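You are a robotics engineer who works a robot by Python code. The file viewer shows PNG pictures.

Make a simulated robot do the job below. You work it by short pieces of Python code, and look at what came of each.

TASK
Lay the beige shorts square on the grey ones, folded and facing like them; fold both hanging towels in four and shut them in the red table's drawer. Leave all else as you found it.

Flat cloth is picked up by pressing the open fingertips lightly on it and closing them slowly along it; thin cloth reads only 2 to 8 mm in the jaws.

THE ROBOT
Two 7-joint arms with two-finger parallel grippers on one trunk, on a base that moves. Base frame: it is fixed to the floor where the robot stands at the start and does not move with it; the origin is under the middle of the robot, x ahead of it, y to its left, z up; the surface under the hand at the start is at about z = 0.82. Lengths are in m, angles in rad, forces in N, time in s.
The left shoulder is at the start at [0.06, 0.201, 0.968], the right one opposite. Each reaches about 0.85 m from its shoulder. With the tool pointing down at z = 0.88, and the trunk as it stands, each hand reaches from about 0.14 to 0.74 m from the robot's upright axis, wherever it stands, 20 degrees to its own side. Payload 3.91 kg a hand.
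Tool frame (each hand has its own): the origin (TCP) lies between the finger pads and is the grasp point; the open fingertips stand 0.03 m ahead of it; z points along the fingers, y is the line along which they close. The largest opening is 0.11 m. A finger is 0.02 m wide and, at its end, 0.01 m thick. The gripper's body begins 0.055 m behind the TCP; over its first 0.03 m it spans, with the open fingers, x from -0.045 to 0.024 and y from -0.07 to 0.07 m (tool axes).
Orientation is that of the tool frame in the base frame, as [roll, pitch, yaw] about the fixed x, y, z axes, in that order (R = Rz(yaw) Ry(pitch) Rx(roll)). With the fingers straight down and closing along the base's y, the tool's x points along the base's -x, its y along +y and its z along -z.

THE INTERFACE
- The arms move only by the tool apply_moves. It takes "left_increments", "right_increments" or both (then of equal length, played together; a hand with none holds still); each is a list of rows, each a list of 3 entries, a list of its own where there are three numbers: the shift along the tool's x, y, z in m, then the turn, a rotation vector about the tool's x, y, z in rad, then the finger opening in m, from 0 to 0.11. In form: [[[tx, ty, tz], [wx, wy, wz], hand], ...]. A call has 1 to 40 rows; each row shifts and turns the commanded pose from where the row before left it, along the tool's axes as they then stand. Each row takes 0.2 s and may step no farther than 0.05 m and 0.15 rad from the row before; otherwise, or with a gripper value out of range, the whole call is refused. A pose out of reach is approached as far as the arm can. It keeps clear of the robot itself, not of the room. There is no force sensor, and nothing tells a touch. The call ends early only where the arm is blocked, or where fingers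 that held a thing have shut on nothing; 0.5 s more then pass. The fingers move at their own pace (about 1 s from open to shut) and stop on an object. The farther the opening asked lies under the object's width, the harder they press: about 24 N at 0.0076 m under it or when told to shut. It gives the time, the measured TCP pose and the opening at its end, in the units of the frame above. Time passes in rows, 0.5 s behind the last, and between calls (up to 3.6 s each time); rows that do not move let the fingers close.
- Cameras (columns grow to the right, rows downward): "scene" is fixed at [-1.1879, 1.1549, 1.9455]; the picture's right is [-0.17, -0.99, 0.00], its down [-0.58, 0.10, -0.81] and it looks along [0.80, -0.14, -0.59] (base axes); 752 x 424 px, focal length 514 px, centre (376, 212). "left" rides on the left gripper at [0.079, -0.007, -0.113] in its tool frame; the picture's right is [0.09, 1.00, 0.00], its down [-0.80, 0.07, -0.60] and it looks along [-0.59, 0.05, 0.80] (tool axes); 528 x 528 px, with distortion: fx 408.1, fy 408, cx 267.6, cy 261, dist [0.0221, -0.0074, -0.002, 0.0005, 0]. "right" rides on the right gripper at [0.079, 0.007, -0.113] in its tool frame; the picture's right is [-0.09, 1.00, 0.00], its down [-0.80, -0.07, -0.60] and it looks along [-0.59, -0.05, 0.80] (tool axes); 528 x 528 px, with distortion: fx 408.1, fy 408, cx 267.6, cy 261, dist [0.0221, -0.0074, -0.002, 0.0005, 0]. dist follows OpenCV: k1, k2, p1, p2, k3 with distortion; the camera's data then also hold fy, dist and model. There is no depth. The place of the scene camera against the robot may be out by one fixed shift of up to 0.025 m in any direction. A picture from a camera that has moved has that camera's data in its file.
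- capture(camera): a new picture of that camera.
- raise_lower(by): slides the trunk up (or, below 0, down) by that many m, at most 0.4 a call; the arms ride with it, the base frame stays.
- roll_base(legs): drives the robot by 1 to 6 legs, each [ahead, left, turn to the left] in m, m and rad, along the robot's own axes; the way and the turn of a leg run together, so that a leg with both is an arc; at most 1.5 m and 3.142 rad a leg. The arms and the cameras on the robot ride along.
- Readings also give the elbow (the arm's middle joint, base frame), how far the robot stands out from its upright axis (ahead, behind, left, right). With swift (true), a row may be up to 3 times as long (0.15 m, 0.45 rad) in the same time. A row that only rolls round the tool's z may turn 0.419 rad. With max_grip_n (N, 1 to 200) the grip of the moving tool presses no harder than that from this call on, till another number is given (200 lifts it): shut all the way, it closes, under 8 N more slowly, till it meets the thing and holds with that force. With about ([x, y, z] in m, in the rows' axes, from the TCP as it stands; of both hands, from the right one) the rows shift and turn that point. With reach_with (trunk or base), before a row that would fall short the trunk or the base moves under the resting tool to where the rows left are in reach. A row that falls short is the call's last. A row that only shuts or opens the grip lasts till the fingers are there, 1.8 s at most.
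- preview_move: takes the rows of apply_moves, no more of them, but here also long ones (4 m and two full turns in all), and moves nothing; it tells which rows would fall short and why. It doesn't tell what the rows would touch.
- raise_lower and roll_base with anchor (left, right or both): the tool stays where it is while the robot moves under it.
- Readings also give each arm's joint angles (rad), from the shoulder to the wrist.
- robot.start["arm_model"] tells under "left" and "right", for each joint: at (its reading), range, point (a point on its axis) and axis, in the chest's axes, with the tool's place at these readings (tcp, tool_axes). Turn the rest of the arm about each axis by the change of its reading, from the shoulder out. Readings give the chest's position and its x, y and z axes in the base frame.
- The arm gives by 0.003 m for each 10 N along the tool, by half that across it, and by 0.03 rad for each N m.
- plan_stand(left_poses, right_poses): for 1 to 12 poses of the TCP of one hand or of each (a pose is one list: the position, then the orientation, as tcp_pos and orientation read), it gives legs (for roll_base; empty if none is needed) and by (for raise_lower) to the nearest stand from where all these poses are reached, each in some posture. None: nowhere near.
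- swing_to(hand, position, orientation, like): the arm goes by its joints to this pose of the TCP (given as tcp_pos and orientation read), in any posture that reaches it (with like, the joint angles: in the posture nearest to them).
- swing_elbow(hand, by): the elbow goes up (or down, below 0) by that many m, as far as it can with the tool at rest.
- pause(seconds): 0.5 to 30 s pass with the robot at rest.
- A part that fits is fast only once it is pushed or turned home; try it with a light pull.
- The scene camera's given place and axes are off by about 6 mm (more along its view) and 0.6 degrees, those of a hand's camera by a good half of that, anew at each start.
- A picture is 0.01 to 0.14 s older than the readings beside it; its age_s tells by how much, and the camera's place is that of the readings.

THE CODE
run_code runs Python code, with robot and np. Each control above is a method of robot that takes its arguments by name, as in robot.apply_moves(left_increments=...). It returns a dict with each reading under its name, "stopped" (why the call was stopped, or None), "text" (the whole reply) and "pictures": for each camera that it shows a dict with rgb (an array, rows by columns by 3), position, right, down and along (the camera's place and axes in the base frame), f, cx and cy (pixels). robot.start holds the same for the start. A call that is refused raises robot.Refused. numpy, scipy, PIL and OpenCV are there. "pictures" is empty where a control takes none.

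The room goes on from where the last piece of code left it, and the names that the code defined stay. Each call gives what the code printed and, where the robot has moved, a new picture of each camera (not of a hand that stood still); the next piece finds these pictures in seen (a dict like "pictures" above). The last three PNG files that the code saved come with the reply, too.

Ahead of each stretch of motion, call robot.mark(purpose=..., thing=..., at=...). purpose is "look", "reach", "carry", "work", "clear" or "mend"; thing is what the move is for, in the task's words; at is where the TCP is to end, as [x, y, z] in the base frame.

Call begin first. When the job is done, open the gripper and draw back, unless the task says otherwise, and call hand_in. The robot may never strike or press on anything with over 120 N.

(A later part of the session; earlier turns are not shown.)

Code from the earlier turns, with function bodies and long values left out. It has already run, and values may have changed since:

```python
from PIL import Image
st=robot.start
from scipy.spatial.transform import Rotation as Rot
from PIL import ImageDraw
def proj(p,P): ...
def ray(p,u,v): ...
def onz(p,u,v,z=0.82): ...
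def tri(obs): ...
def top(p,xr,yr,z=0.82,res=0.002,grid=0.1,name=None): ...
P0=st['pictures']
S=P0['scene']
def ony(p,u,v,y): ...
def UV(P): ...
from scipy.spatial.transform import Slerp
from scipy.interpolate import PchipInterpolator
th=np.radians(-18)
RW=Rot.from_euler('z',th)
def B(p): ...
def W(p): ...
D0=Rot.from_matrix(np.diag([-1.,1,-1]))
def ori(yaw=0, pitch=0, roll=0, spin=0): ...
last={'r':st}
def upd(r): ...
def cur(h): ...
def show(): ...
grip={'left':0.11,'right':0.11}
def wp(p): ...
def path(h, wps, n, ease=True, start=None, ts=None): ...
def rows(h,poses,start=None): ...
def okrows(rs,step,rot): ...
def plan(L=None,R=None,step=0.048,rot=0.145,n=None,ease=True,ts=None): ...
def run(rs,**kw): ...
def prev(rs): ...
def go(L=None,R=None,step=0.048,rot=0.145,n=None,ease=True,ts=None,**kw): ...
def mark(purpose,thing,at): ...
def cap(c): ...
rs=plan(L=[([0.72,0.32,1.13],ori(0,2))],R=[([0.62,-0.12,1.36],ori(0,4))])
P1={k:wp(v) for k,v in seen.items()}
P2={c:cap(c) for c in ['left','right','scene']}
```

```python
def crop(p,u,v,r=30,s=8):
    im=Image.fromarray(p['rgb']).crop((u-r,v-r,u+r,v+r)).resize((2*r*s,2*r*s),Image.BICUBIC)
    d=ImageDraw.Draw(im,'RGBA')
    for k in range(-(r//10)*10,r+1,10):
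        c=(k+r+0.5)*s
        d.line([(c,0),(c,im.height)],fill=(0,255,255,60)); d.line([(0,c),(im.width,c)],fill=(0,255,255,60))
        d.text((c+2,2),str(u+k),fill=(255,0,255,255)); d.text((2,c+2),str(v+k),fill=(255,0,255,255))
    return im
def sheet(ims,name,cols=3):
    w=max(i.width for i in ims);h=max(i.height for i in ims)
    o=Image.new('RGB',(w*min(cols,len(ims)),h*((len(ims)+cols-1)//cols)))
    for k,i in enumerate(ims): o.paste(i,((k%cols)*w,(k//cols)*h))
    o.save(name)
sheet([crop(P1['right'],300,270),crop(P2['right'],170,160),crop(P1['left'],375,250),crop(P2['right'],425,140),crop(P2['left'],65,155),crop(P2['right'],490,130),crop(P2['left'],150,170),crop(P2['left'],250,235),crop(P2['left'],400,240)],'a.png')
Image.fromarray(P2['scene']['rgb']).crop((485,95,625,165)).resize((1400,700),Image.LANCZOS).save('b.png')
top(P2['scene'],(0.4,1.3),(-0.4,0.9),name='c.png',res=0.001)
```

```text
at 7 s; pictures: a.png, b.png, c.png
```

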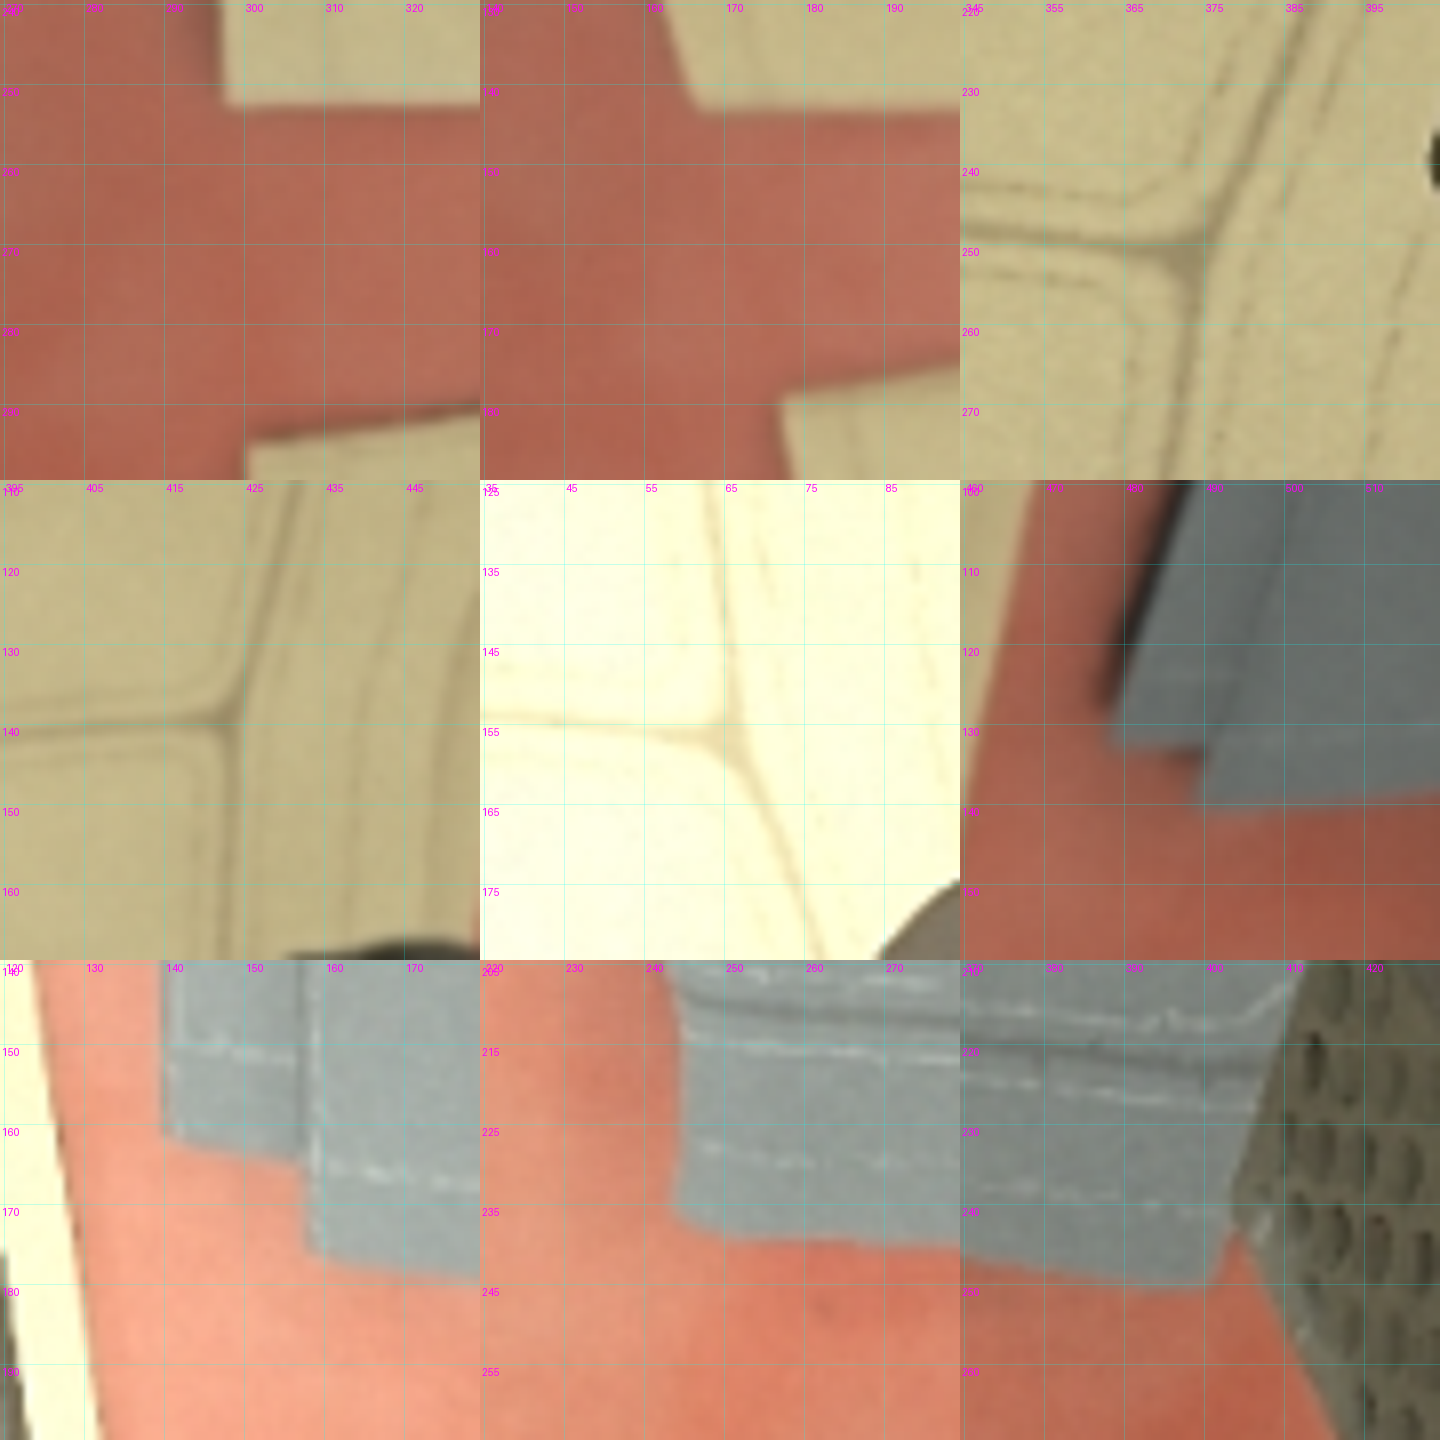

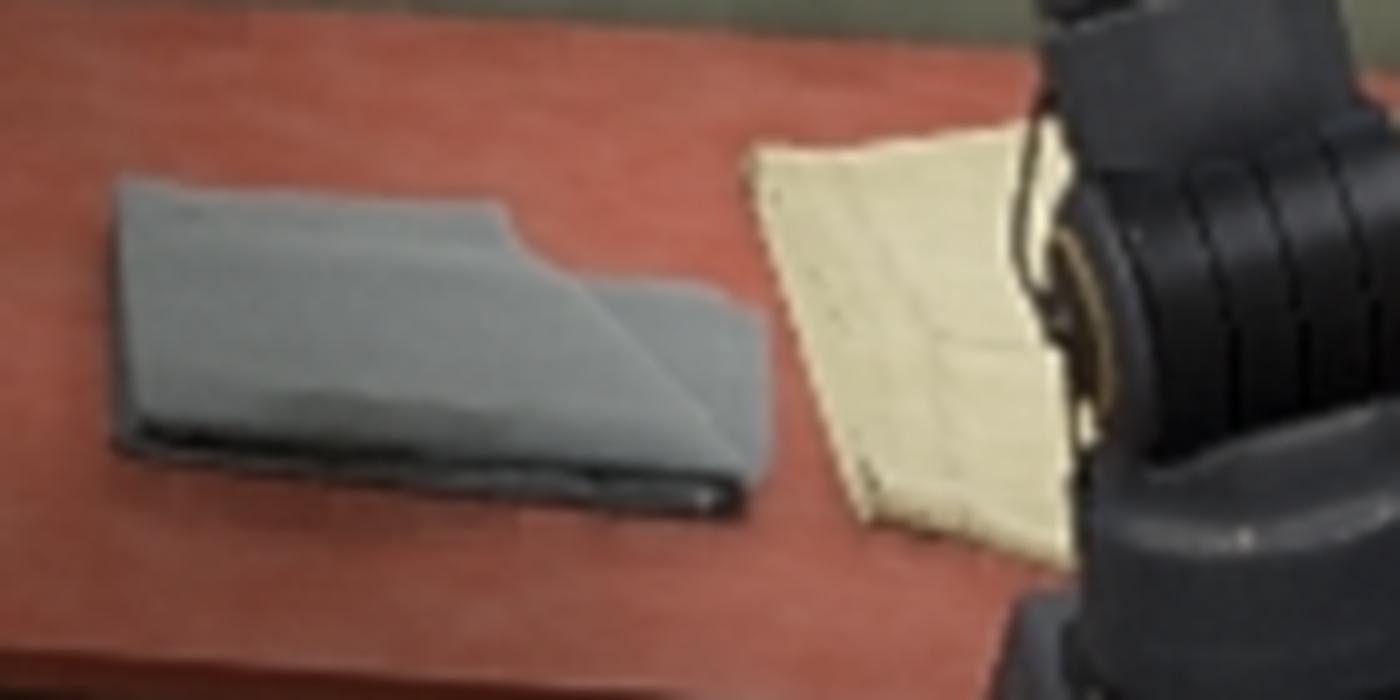

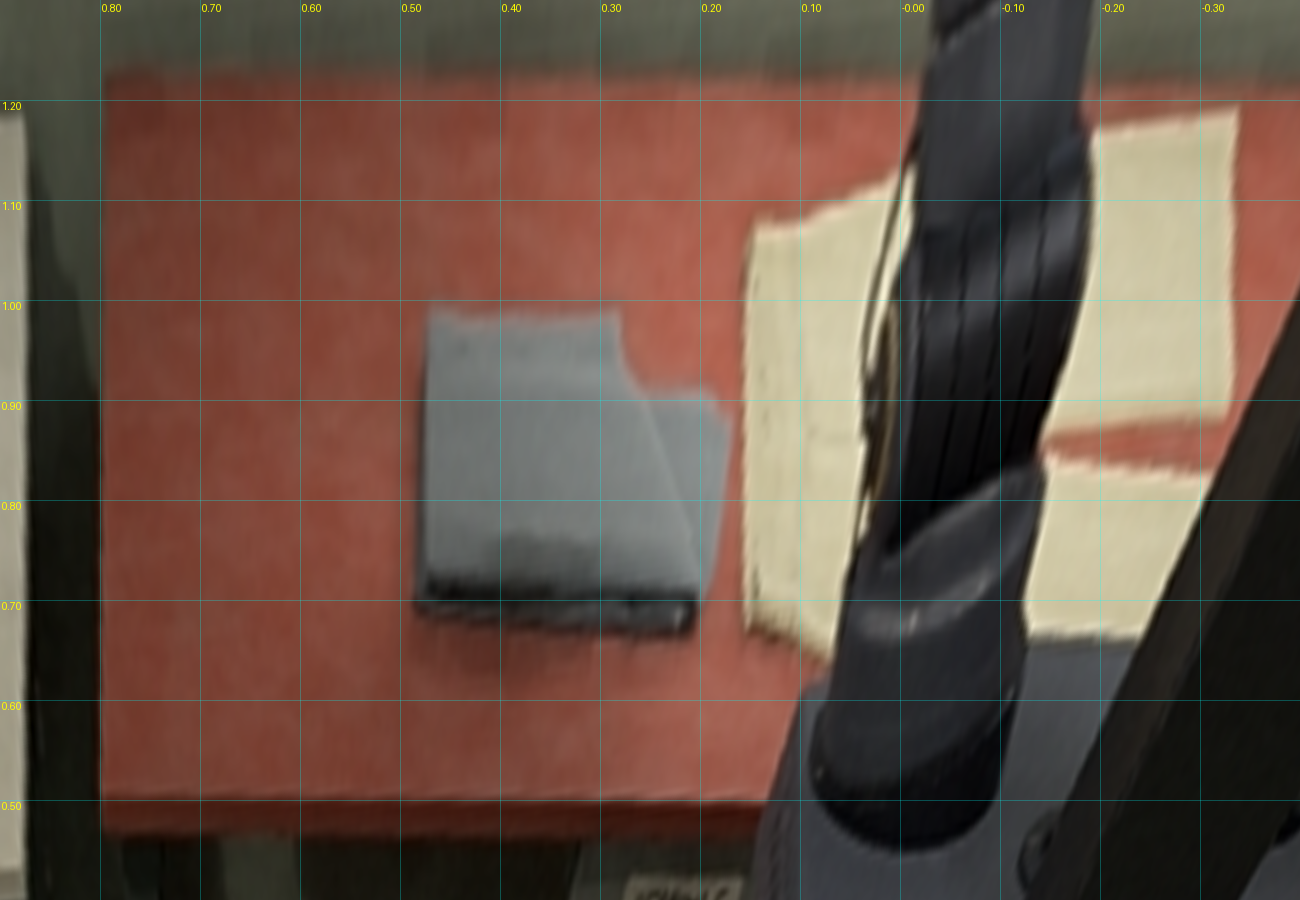

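```python
print('hem in near',tri([(P1['right'],297.5,252.5),(P2['right'],166.3,143.3)]))
print('hem in far',tri([(P1['right'],300.2,294.8),(P2['right'],176.8,179.3)]))
print('waist T LL',tri([(P1['left'],373.5,250.8),(P2['left'],65.3,156.5)]))
print('waist T LLR',tri([(P1['left'],373.5,250.8),(P2['left'],65.3,156.5),(P2['right'],422.8,139.2)]))
print('grey low hem',tri([(P2['left'],139.5,161.5),(P2['right'],477.8,132.5)]))
print('grey up hem',tri([(P2['left'],157.5,176),(P2['right'],488.5,141)]))
PL0=wp(P0['left']);PR0=wp(P0['right'])
for uv in [(0,127),(415,278)]: print(onz(PL0,*uv))
for uv in [(0,83),(527,201)]: print(onz(PR0,*uv))
for z in [0.82,0.825,0.83]: print(z,onz(PR0,297,251,z),onz(PR0,443,307,z))
Image.fromarray(P2['scene']['rgb']).crop((520,140,752,400)).resize((232*4,260*4),Image.LANCZOS).point(lambda v:min(255,int(255*(v/255)**0.55))).save('a.png')
```

```text
hem in near (array([ 0.80806486, -0.29999754,  0.82096845]), [4.8449494645123306e-05, 4.844949464501671e-05])
hem in far (array([ 0.87685061, -0.29955447,  0.81741858]), [2.9579124418124633e-05, 2.957912441812264e-05])
waist T LL (array([0.83990091, 0.11407084, 0.83031898]), [0.00012761939428715898, 0.0001276193942871354])
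waist T LLR (array([0.83770057, 0.11554236, 0.83329151]), [0.002551528095523042, 0.0005571416782974966, 0.0025939294746411276])
grey low hem (array([0.82897777, 0.19698187, 0.84717606]), [0.0010620757702719391, 0.0010620757702719309])
grey up hem (array([0.84235738, 0.214965  , 0.85121811]), [0.0004400021190014514, 0.0004400021190012477])
[0.49240907 0.07666609 0.82      ]
[0.49240181 0.27613211 0.82      ]
[ 0.48835474 -0.27970109  0.82      ]
[0.48829924 0.01671836 0.82      ]
0.82 [ 0.55378057 -0.10762817  0.82      ] [0.5782411  0.00876418 0.82      ]
0.825 [ 0.55047364 -0.10885411  0.825     ] [0.57437597 0.00488209 0.825     ]
0.83 [ 0.54716672 -0.11008005  0.83      ] [0.57051084 0.00100001 0.83      ]
at 7 s; pictures: a.png
```

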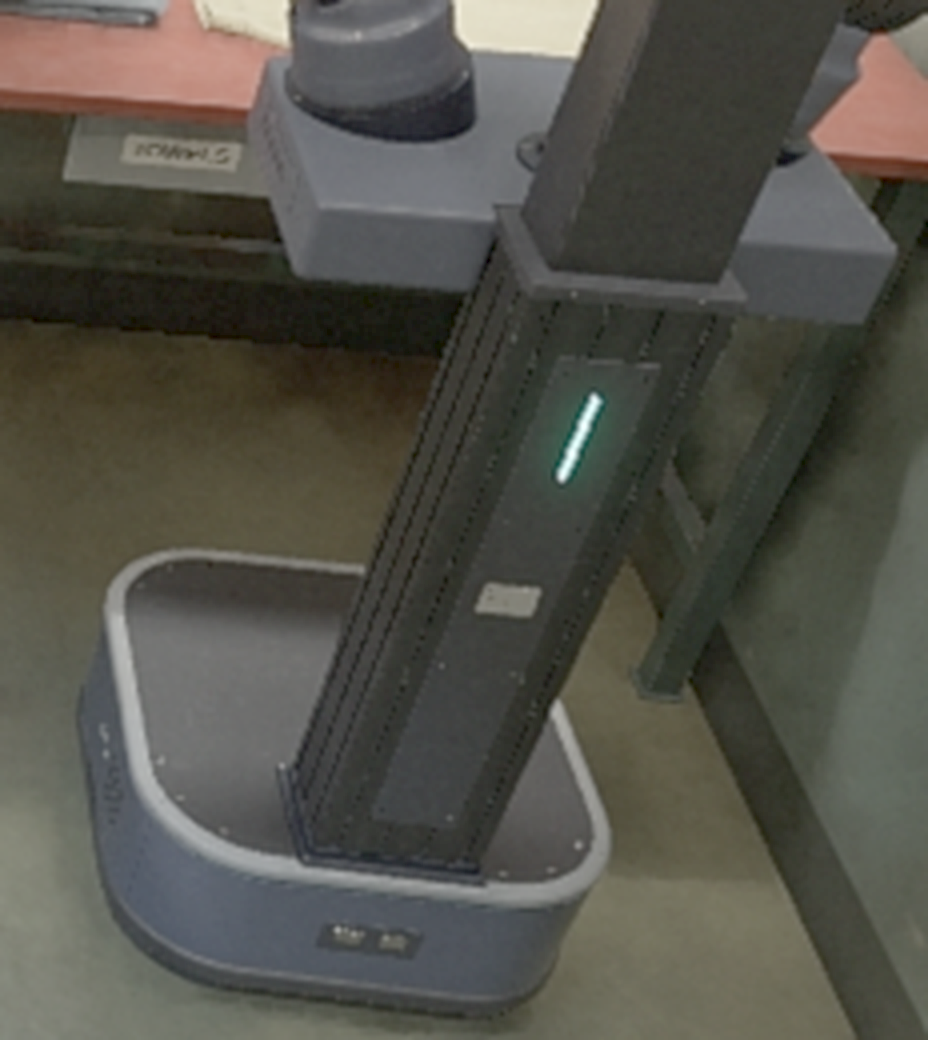

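```python
def inchest(p,r):
    A=np.array(r['chest axes']);c=np.array(r['chest position']);q=dict(p)
    q['position']=A@(p['position']-c)
    for k in ['right','down','along']: q[k]=A@p[k]
    return q
Sa=inchest(S,st);Sb=inchest(S,last['r'])
print(last['r']['chest position'],last['r']['chest axes'])
print('rear left bottom',tri([(Sa,510+375/4,160+547/4),(Sb,520+297/4,140+275/4)]))
print('rear left top',tri([(Sa,510+398/4,160+485/4),(Sb,520+322/4,140+208/4)]))
print('front left bottom',tri([(Sa,510+228/4,160+350/4),(Sb,520+247/4,140+130/4)]))
print('front left top',tri([(Sa,510+247/4,160+288/4),(Sb,520+268/4,140+60/4)]))
def pose6(p,R): return list(map(float,np.r_[B(p),(RW*R).as_euler('xyz')]))
def stand(L=None,R=None):
    kw={}
    if L: kw['left_poses']=[pose6(*x[:2]) for x in L]
    if R: kw['right_poses']=[pose6(*x[:2]) for x in R]
    r=robot.plan_stand(**kw); print(r['text']); return r
for pt in [0,10,20]:
    stand(L=[([1.02,0.16,0.85],ori(0,0,0,90))],R=[([1.14,-0.275,0.85],ori(0,pt,0,-90))])
```

```text
[0.1783, -0.09, 1.1377] [[0.9502, -0.3116, -0.0019], [0.3116, 0.9502, -0.0005], [0.002, -0.0001, 1.0]]
rear left bottom (array([-0.13441827,  0.2178863 , -0.2350027 ]), [6.3847349930694375e-06, 6.384734993207471e-06])
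rear left top (array([-0.13091967,  0.21379938, -0.16809068]), [0.00143162381173396, 0.001431623811733816])
front left bottom (array([ 0.13306453,  0.21096752, -0.24768709]), [0.001244231707933514, 0.0012442317079334798])
front left top (array([ 0.12824851,  0.21196538, -0.16869358]), [0.000987023675245229, 0.0009870236752452357])
legs: [[0.375, -0.15, 0.0]]
by: 0.0
legs: [[0.375, -0.15, 0.0]]
by: 0.0
legs: [[0.3, 0.0, 0.0]]
by: 0.0
at 7 s; pictures: scene
```

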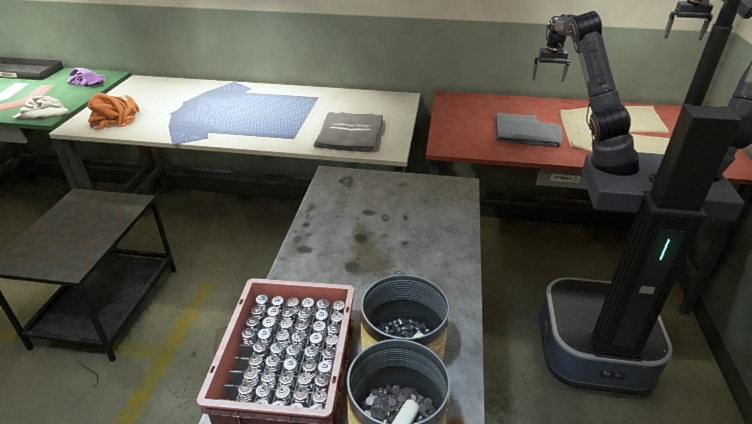

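```python
from scipy.optimize import least_squares
AM=st['arm_model']
def fk(h,q,full=False):
    m=AM[h];Rm=np.eye(3);t=np.zeros(3);pts=[]
    for i in range(7):
        a=np.array(m['axis'][i]);a=a/np.linalg.norm(a);p=np.array(m['point'][i])
        pts.append(Rm@p+t)
        Ri=Rot.from_rotvec(a*(q[i]-m['at'][i])).as_matrix()
        t=Rm@(p-Ri@p)+t; Rm=Rm@Ri
    P=Rm@np.array(m['tcp'])+t; Rt=Rm@np.array(m['tool_axes']).T
    return (P,Rt,pts) if full else (P,Rt)
def chest_now():
    r=last['r'];b=r['robot x, y, heading'];c=W(r['chest position']);return (c[0],c[1],np.degrees(b[2]-th),c[2])
def ik(h,p,R,base=None,q0=None):
    bu,bv,hd,cz=base or chest_now()
    Rb=Rot.from_euler('z',hd,degrees=True)
    pc=Rb.inv().apply(np.array(p)-[bu,bv,cz]);Rc=(Rb.inv()*R).as_matrix()
    q0=np.array(last['r'][h+'_joint angles'] if q0 is None else q0);rg=np.array(AM[h]['range'])
    def f(q):
        P,Rt=fk(h,q); return np.r_[(P-pc)*10,Rot.from_matrix(Rt@Rc.T).as_rotvec()*2,(q-q0)*0.01]
    s=least_squares(f,np.clip(q0,rg[:,0]+.03,rg[:,1]-.03),bounds=(rg[:,0]+.02,rg[:,1]-.02))
    e=f(s.x);el=Rb.apply(fk(h,s.x,True)[2][3])+[bu,bv,cz]
    return s.x,round(np.linalg.norm(e[:3])/10,4),round(np.linalg.norm(e[3:6])/2,3),el.round(2)
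def chk(h,poses,base=None,q0=None):
    for p,R in poses:
        q0,e1,e2,el=ik(h,p,R,base,q0); print(h,np.round(p,3),q0.round(2),e1,e2,'elb',el)
    return q0
print(fk('left',last['r']['left_joint angles'])[0]+[0.197,-0.026,1.1377],cur('left')[0])
for bu in [0.48]:
    b=(bu,-0.06,0,1.138)
    qr=chk('right',[([1.1,-0.275,0.95],ori(0,0,0,-90)),([1.14,-0.275,0.85],ori(0,0,0,-90)),([1.0,-0.275,1.06],ori(0,10,0,-90))],b)
    ql=chk('left',[([1.0,0.16,0.95],ori(0,0,0,90)),([1.02,0.16,0.85],ori(0,0,0,90)),([0.98,0.16,0.96],ori(0,10,0,90))],b)
    b=(bu-0.29,-0.06,0,1.138)
    chk('right',[([0.71,-0.275,1.06],ori(0,10,0,-90)),([0.6,-0.275,0.96],ori(0,30,0,-90)),([0.53,-0.275,0.86],ori(0,45,0,-90))],b,qr)
    chk('left',[([0.69,0.16,0.96],ori(0,10,0,90)),([0.65,0.16,0.86],ori(0,45,0,90))],b,ql)
for uv in [(206,294),(293,283),(420,237)]: print(onz(P2['right'],*uv,0.823))
print(onz(P2['left'],143,296,0.83))
sheet([crop(P2['right'],210,290),crop(P2['left'],130,295),crop(P1['left'],490,30)],'a.png')
```

```text
[0.71830066 0.32633183 1.13197358] [0.72129937 0.32005854 1.1298    ]
right [ 1.1   -0.275  0.95 ] [ 0.29  1.11  0.61  1.05 -0.95  1.26 -1.16] 0.0 0.0 elb [ 0.83 -0.39  1.25]
right [ 1.14  -0.275  0.85 ] [ 0.26  1.4   0.57  0.73 -1.    1.21 -1.28] 0.0 0.0 elb [ 0.86 -0.36  1.16]
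right [ 1.    -0.275  1.06 ] [ 0.43  0.62  0.71  1.64 -0.9   1.07 -0.96] 0.0 0.0 elb [ 0.72 -0.43  1.37]
left [1.   0.16 0.95] [ 0.18  0.8   0.23  1.56 -0.67  0.91 -1.14] 0.0 0.0 elb [0.78 0.26 1.35]
left [1.02 0.16 0.85] [ 0.2   1.04  0.17  1.44 -0.74  0.77 -1.12] 0.0 0.0 elb [0.82 0.26 1.28]
left [0.98 0.16 0.96] [ 0.15  0.66  0.17  1.79 -0.79  0.65 -1.  ] 0.0 0.0 elb [0.74 0.26 1.38]
right [ 0.71  -0.275  1.06 ] [ 0.43  0.62  0.71  1.64 -0.9   1.07 -0.96] 0.0 0.0 elb [ 0.43 -0.43  1.37]
right [ 0.6   -0.275  0.96 ] [ 0.9   0.76  1.01  2.36 -2.01  0.88 -0.03] 0.0 0.0 elb [ 0.39 -0.52  1.31]
right [ 0.53  -0.275  0.86 ] [ 1.81  2.04  1.14  2.54 -2.84  1.35 -0.93] 0.0091 0.088 elb [ 0.18 -0.48  0.89]
left [0.69 0.16 0.96] [ 0.15  0.66  0.17  1.79 -0.79  0.65 -1.  ] 0.0 0.0 elb [0.45 0.26 1.38]
left [0.65 0.16 0.86] [-0.13  1.03 -0.39  2.22 -0.06 -0.88 -1.6 ] 0.0 0.0 elb [0.53 0.17 1.32]
[ 1.15826388 -0.30077316  0.823     ]
[ 1.1443598  -0.10765677  0.823     ]
[1.04563309 0.14736416 0.823     ]
[1.03842023 0.17454661 0.83      ]
at 7 s; pictures: a.png
```

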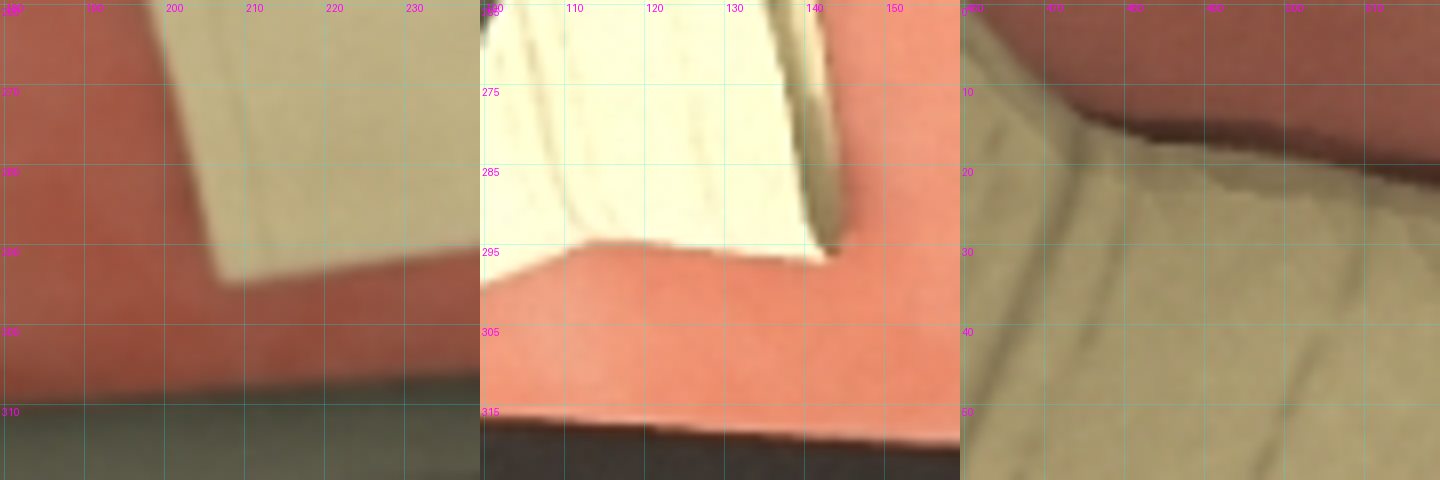

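```python
def roll_to(u,v,hd=0,**kw):
    b=last['r']['robot x, y, heading'];p=W([b[0],b[1],0]);h0=b[2]-th
    dh=np.radians(hd)-h0; d=np.array([u-p[0],v-p[1]])
    # arc leg: body-frame way that, integrated with the turn, gives d
    c,s=np.cos(h0),np.sin(h0);dl=np.array([c*d[0]+s*d[1],-s*d[0]+c*d[1]])
    if abs(dh)>1e-3:
        V=np.array([[np.sin(dh),np.cos(dh)-1],[1-np.cos(dh),np.sin(dh)]])/dh; dl=np.linalg.solve(V,dl)
    return upd(robot.roll_base(legs=[[float(dl[0]),float(dl[1]),float(dh)]],**kw))
mark('reach','beige shorts',[1.125,-0.272,0.85])
roll_to(0.47,-0.05,0); show()
P3={c:cap(c) for c in ['left','right']}
rs=plan(L=[([1.01,0.155,0.925],ori(0,0,0,90),0.06)],R=[([1.115,-0.272,0.925],ori(0,0,0,-90),0.06)])
prev(rs)
```

```text
left [0.9868 0.2986 1.13  ] z [ 0.03 -0.   -1.  ] y [ 0.  1. -0.] open 0.1101 q [0.119, 0.478, -0.066, 1.293, -0.319, 1.286, -0.106] elb [0.68 0.27 1.41]
right [ 0.8901 -0.1415  1.3591] z [ 0.07  0.   -1.  ] y [0. 1. 0.] open 0.1101 q [-0.274, 0.417, 0.583, 1.042, -0.543, 1.923, 0.686] elb [ 0.65 -0.33  1.44]
base [ 0.465 -0.055] 0.2 trunk [-0.582, 0.008] out [0.57, 0.29, 0.42, 0.35] t 9.8
every row is in reach
at 10 s; pictures: scene, right, left
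```

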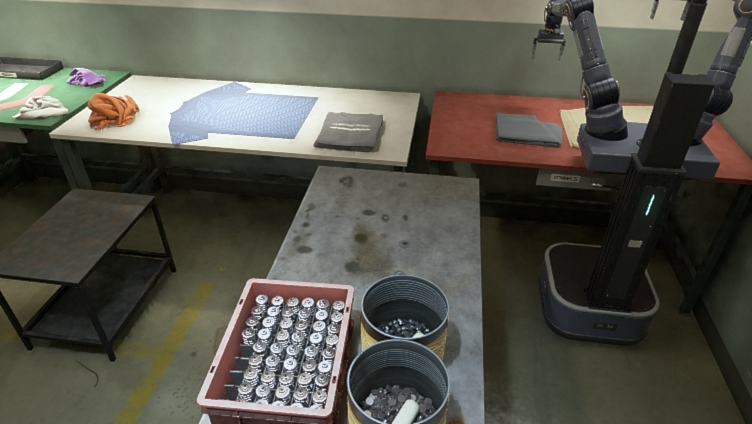

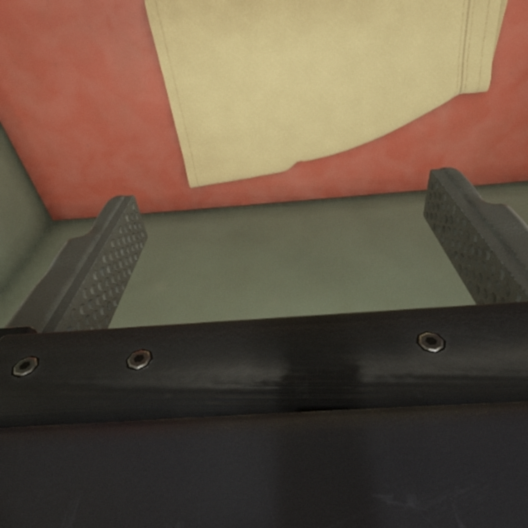

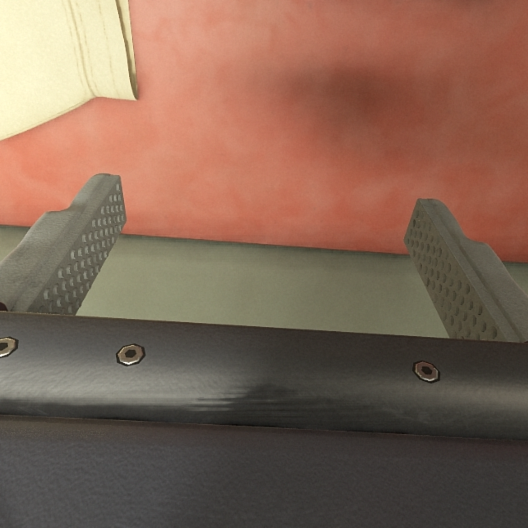

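```python
print('hem far',tri([(P2['right'],206.8,294.8),(P3['right'],190,187.5)]))
print('waist far',tri([(P2['left'],143,297),(P3['left'],136.5,100)]))
print('waist seam',tri([(P2['left'],113,294.5),(P3['left'],94,97)]))
for k,uvs in (('right',[(54,219),(250,205),(420,192)]),('left',[(130,235),(400,254)])):
    for uv in uvs: print(k,onz(P3[k],*uv,0.82))
mark('reach','beige shorts',[1.125,-0.272,0.85])
run(rs); show()
P4={c:cap(c) for c in ['left','right']}
```

```text
hem far (array([ 1.16035347, -0.29940835,  0.8235683 ]), [8.36641595749687e-05, 8.366415957505066e-05])
waist far (array([1.04025168, 0.17454627, 0.83005452]), [0.00017019728238052348, 0.00017019728238049092])
waist seam (array([1.04247607, 0.13257333, 0.82654015]), [0.0001268005672867476, 0.00012680056728675692])
right [ 1.20567973 -0.56928981  0.82      ]
right [ 1.20885277 -0.19771885  0.82      ]
right [1.21122606 0.1122079  0.82      ]
left [1.2101583  0.14518882 0.82      ]
left [1.2090922  0.48987369 0.82      ]
left [1.0105 0.1547 0.9248] z [-0.  0. -1.] y [ 1.  0. -0.] open 0.0589 q [0.134, 0.894, 0.182, 1.457, -0.649, 0.901, -1.155] elb [0.78 0.25 1.32]
right [ 1.1147 -0.2723  0.9256] z [ 0. -0. -1.] y [-1.  0. -0.] open 0.0589 q [0.253, 1.211, 0.579, 0.88, -0.949, 1.274, -1.225] elb [ 0.83 -0.37  1.22]
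base [ 0.465 -0.055] 0.2 trunk [-0.582, 0.008] out [0.71, 0.29, 0.38, 0.4] t 14.1
at 14 s; pictures: scene, right, left
```

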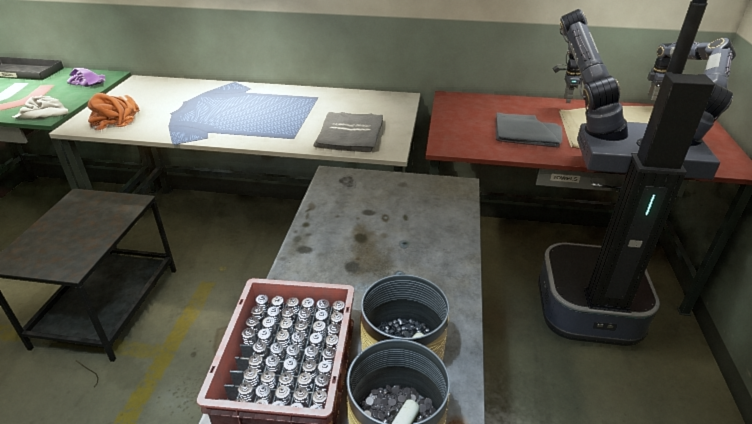

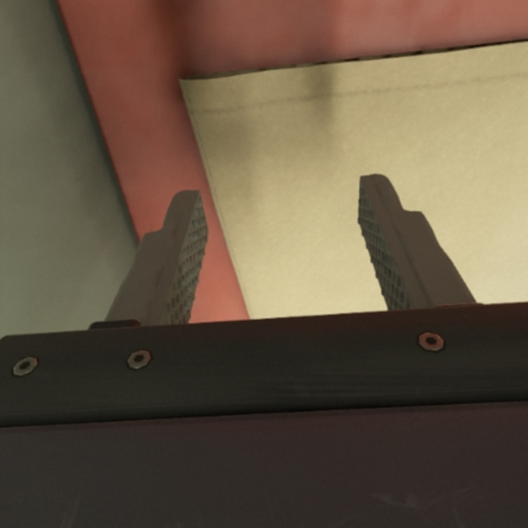

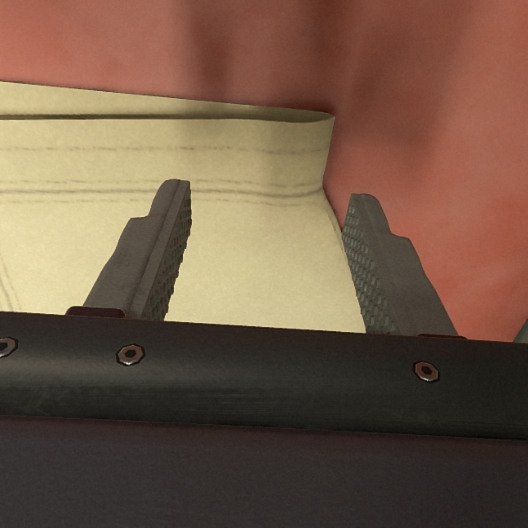

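```python
print('hem far',tri([(P2['right'],206.8,294.8),(P3['right'],190,187.5),(P4['right'],179,80)]))
print('waist far',tri([(P2['left'],143,297),(P3['left'],136.5,100),(P4['left'],334,118)]))
print('waist seam',tri([(P2['left'],113,294.5),(P3['left'],94,97),(P4['left'],323,187)]))
for uv in [(60,0),(135,255)]: print(onz(P4['right'],*uv))
# fingertip check
def tipuv(p,h,op):
    pos,R=cur(h)
    return [proj(p,pos+R.apply([x,y,0.03])).round(1) for y in (-op/2,op/2) for x in (0.01,-0.01)]
print(tipuv(P4['left'],'left',0.0589)); print(tipuv(P4['right'],'right',0.0589))
sheet([crop(P4['left'],180,195,40,6),crop(P4['left'],355,205,40,6),crop(P4['left'],320,120,40,6),crop(P4['right'],195,205,40,6),crop(P4['right'],370,190,40,6),crop(P4['right'],190,85,40,6)],'a.png')
```

```text
hem far (array([ 1.15898221, -0.30175128,  0.82191708]), [0.003155162170968678, 0.002853707984388167, 0.0059821342902686])
waist far (array([1.04140798, 0.17352569, 0.82877544]), [0.0004253715634147797, 0.001017076435659365, 0.0012824226916055051])
waist seam (array([1.04321194, 0.13232524, 0.82554403]), [0.0003188811699448812, 0.00038883585743489796, 0.0004124296623474972])
[ 1.20081152 -0.34318405  0.82      ]
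[ 1.20755444 -0.20329726  0.82      ]
[array([194.3, 177.8]), array([195.3, 222.9]), array([347.2, 190.1]), array([337.4, 233.6])]
[array([186.4, 190.3]), array([196.5, 234.2]), array([341. , 177.8]), array([340. , 223.3])]
at 14 s; pictures: a.png
```

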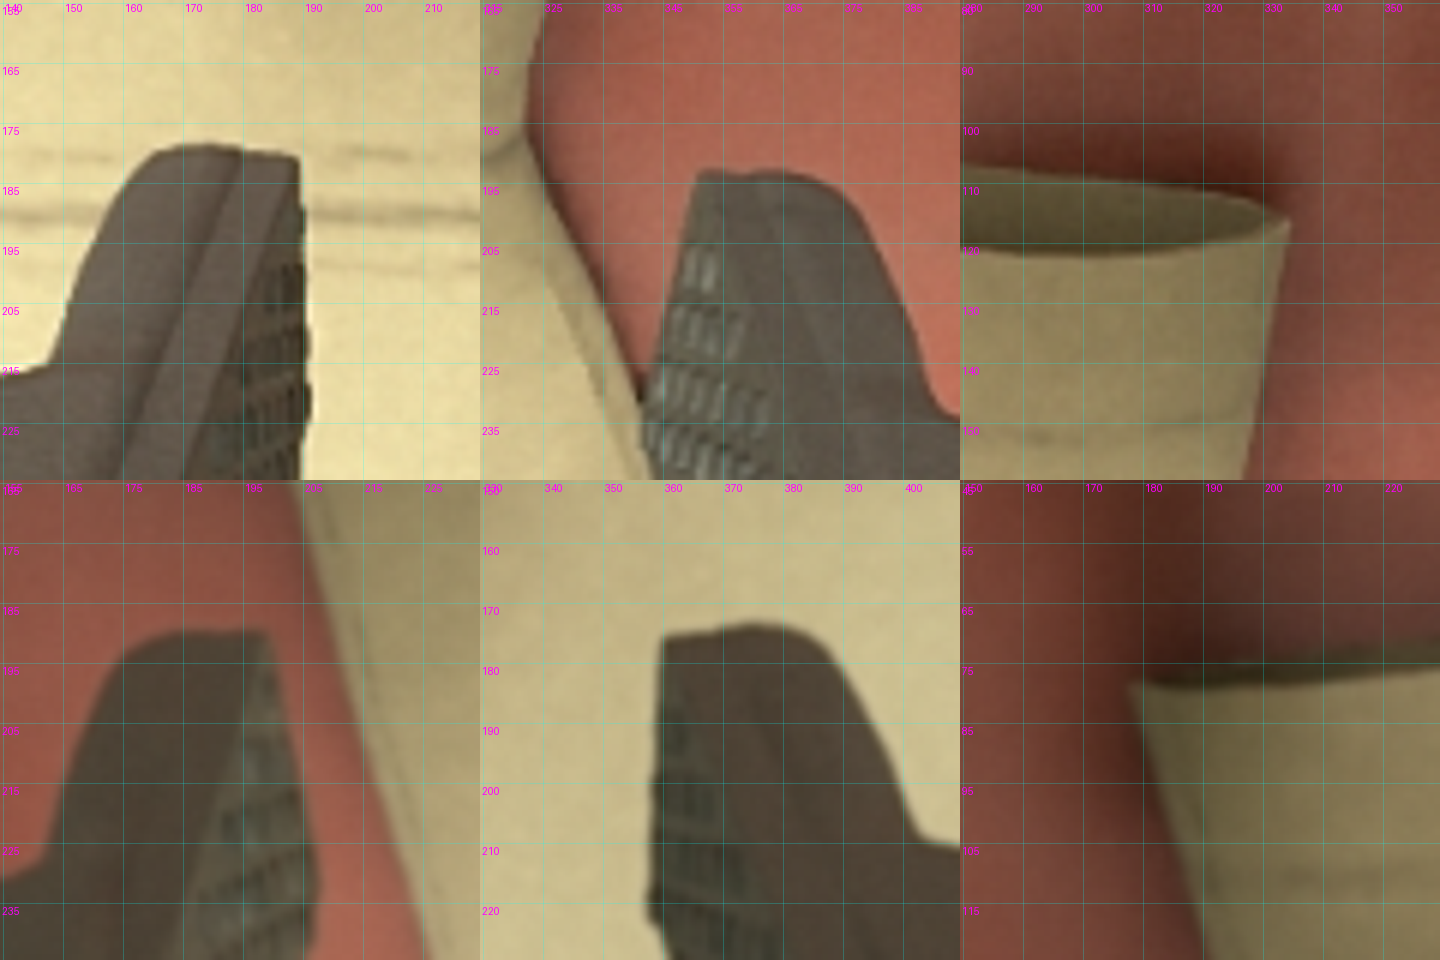

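```python
sheet([crop(P3['left'],120,195,40,6),crop(P3['left'],415,220,40,6),crop(P3['right'],135,215,40,6),crop(P3['right'],432,190,40,6),crop(P3['right'],190,187,40,6),crop(P3['right'],470,93,40,6),crop(P3['left'],115,97,40,6),crop(P2['right'],410,237,40,6),crop(P3['right'],296,165,40,6)],'a.png')
```

```text
at 14 s; pictures: a.png
```

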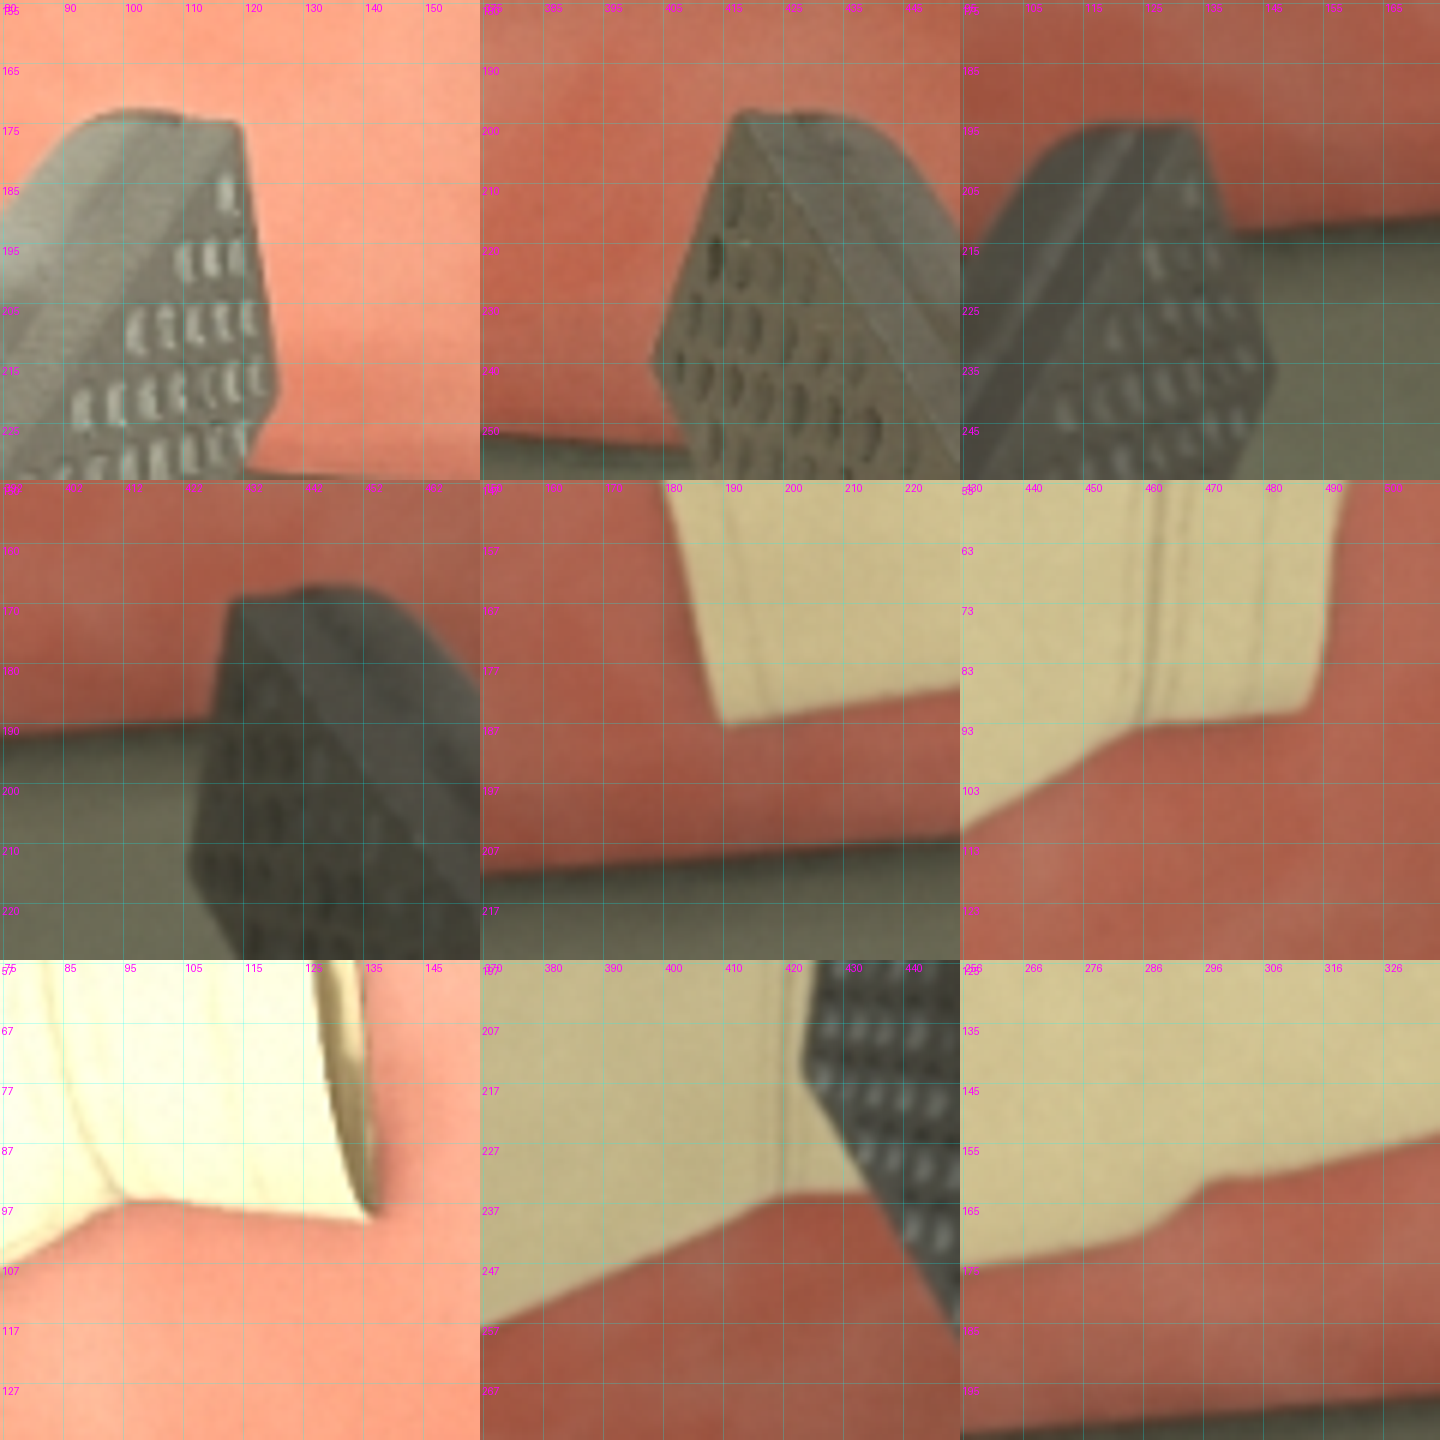

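```python
def corr(p,x):
    A=np.array([p['right'],p['down'],p['along']]).T
    q=dict(p); q['position']=p['position']+A@x[:3]
    A2=A@Rot.from_rotvec(x[3:6]).as_matrix()
    q['right'],q['down'],q['along']=A2.T
    return q
# camera in tool frame
def intool(p,h):
    pos,R=cur(h);q=dict(p);q['position']=R.inv().apply(p['position']-pos)
    for k in ['right','down','along']: q[k]=R.inv().apply(p[k])
    return q
CT={h:intool(P4[h],h) for h in ['left','right']}
fing={'left':[(0.1101,-1,1,119.7,175),(0.1101,-1,-1,126.3,220),(0.1101,1,1,416.5,198),(0.1101,1,-1,402.5,240),(0.0589,-1,1,189.3,180.5),(0.0589,1,1,345.7,193),(0.0589,1,-1,336,234),(0.0589,-1,-1,191.3,224)],
 'right':[(0.1101,-1,1,133.7,195),(0.1101,-1,-1,147.5,237),(0.1101,1,1,429.8,169),(0.1101,1,-1,422.8,215),(0.0589,-1,1,199,189.5),(0.0589,1,1,359.5,175.5),(0.0589,-1,-1,208,232),(0.0589,1,-1,357,220)]}
feats=[
 [('right',P1,297.5,252.5),('right',P2,166.3,143.3)],
 [('right',P1,300.2,294.8),('right',P2,176.8,179.3)],
 [('right',P2,206.8,294.8),('right',P3,189.5,187.7),('right',P4,177.5,78.3)],
 [('right',P2,422.8,139.2),('left',P1,373.5,250.8),('left',P2,65.3,156.5)],
 [('right',P2,419.5,235.5),('right',P3,459.5,93.5),('left',P2,113,294.5),('left',P3,95.5,96.3),('left',P4,322.5,189)],
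 [('right',P3,487,91),('left',P2,143,297),('left',P3,136.7,100),('left',P4,334.5,116.5)],
 [('left',P2,139.5,161.5),('right',P2,477.8,132.5)],
 [('left',P2,157.5,176),('right',P2,488.5,141)],
]
X0=np.array([tri([(P[h],u,v) for h,P,u,v in f])[0] for f in feats])
def res(x):
    c={'left':x[:6],'right':x[6:12]};g=x[12:15];X=x[15:].reshape(-1,3);o=[]
    for h in c:
        o+=list(c[h]/np.r_[[0.003]*3,[0.005]*3])
        q=corr(CT[h],c[h])
        for op,sy,sx,u,v in fing[h]:
            o+=list((proj(q,[sx*(0.01+g[0]),sy*(op/2+g[1]),0.03+g[2]])-[u,v])/1.0)
    o+=list(g/0.001)
    for f,Xi in zip(feats,X):
        for h,P,u,v in f: o+=list((proj(corr(P[h],c[h]),Xi)-[u,v])/0.8)
    return np.array(o)
s=least_squares(res,np.r_[np.zeros(15),X0.ravel()],x_scale=0.003)
print(s.x[:6].round(4),s.x[6:12].round(4),s.x[12:15].round(4)); print(s.x[15:].reshape(-1,3).round(4)); print(res(s.x).round(1))
CAL={'left':s.x[:6].copy(),'right':s.x[6:12].copy(),'scene':np.zeros(6)}
```

```text
[ 0.002  -0.0014  0.0031 -0.0028 -0.0076 -0.0032] [-0.0052  0.0004  0.0022 -0.0023 -0.0043  0.003 ] [-0.0004  0.0004 -0.0005]
[[ 0.8093 -0.3074  0.8212]
 [ 0.878  -0.3074  0.8177]
 [ 1.1596 -0.3073  0.8276]
 [ 0.8416  0.1123  0.8282]
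 [ 1.0421  0.1334  0.8288]
 [ 1.0415  0.1732  0.83  ]
 [ 0.8358  0.1931  0.8377]
 [ 0.8494  0.2113  0.8412]]
[ 0.7 -0.5  1.  -0.6 -1.5 -0.6  0.1 -0.7 -0.1 -1.1 -1.9  0.4 -2.   0.2
  0.4 -0.3  2.3  0.2  2.4  1.5 -0.2  0.1 -1.7  0.1  0.7 -0.5 -0.9  0.6
 -0.4 -0.2 -0.6 -0.3  0.1  0.4 -0.  -0.1  0.6 -0.1 -0.6  0.2  0.7 -0.1
 -0.1  0.2 -0.4  0.4 -0.5 -0.   0.1  0.1 -0.1 -0.1  0.1  0.1 -0.1  0.4
  0.5  0.1 -0.2  0.  -0.1  0.7 -0.6 -0.6  0.6  0.2 -0.3 -0.7  0.9 -0.3
  0.6  1.8  0.5 -1.3 -0.1 -0.5 -0.5 -0.1 -0.1  0.6  0.1 -1.1 -0.   0.1
 -0.4 -0.   0.  -0.  -0.1 -0.   0.5 -0.1 -0.7]
at 14 s; pictures: none, as the robot has not moved
```

```python
def cap(c):
    r=robot.capture(camera=c); return corr(wp(r['pictures'][c]),CAL[c])
for P in (P1,P2,P3,P4):
    for h in ('left','right'): P[h]=corr(P[h],CAL[h])
mark('reach','beige shorts',[1.123,-0.283,0.849])
go(L=[([1.016,0.152,0.865],ori(0,0,0,90)),([1.016,0.152,0.849],)],R=[([1.123,-0.283,0.865],ori(0,0,0,-90)),([1.123,-0.283,0.849],)],step=0.02); show()
```

```text
left [1.0161 0.1515 0.8522] z [-0.  0. -1.] y [ 1.  0. -0.] open 0.0592 q [0.147, 1.061, 0.134, 1.395, -0.691, 0.787, -1.133] elb [0.81 0.24 1.28]
right [ 1.1227 -0.2828  0.8522] z [-0.    0.01 -1.  ] y [-1.  0.  0.] open 0.0589 q [0.274, 1.367, 0.539, 0.757, -0.958, 1.194, -1.293] elb [ 0.84 -0.36  1.17]
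base [ 0.465 -0.054] 0.2 trunk [-0.582, 0.008] out [0.72, 0.29, 0.37, 0.39] t 15.5
at 15 s; pictures: scene, right, left
```

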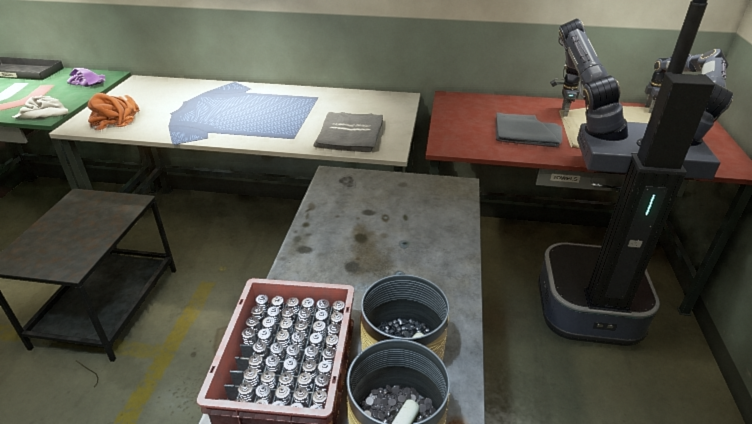

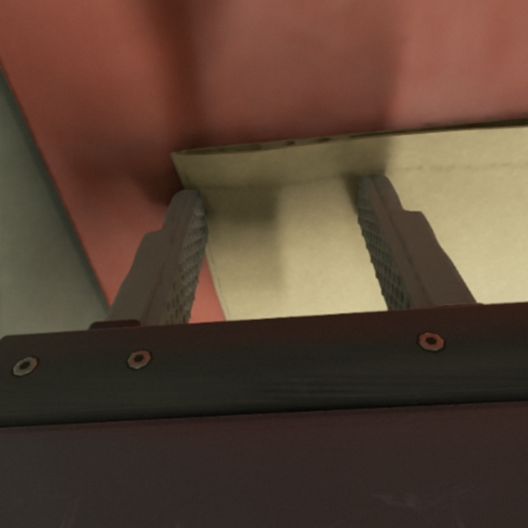

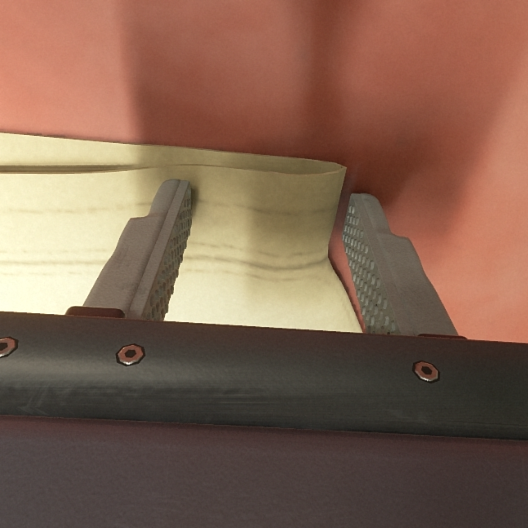

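```python
def close(hs,n=7,to=0.0,dz=0.0,**kw):
    rs={}
    for h in hs:
        g=np.linspace(grip[h],to,n+1)[1:]
        R=cur(h)[1]
        rs[h]=[[R.inv().apply([0,0,dz/n]).tolist(),[0,0,0],float(x)] for x in g]+[[[0,0,0],[0,0,0],float(to)]]
    return run(rs,**kw)
mark('reach','beige shorts',[1.123,-0.283,0.85])
close(['left','right'],dz=0.001); show()
```

```text
left [1.0169 0.1507 0.8527] z [ 0. -0. -1.] y [ 1. -0.  0.] open 0.007 q [0.15, 1.058, 0.138, 1.396, -0.689, 0.782, -1.136] elb [0.81 0.24 1.28]
right [ 1.1227 -0.2822  0.8523] z [-0.01  0.01 -1.  ] y [-1.   -0.    0.01] open 0.0109 q [0.271, 1.368, 0.538, 0.752, -0.955, 1.201, -1.3] elb [ 0.84 -0.36  1.17]
base [ 0.465 -0.055] 0.2 trunk [-0.582, 0.008] out [0.72, 0.29, 0.37, 0.38] t 20.2
at 20 s; pictures: scene, right, left
```

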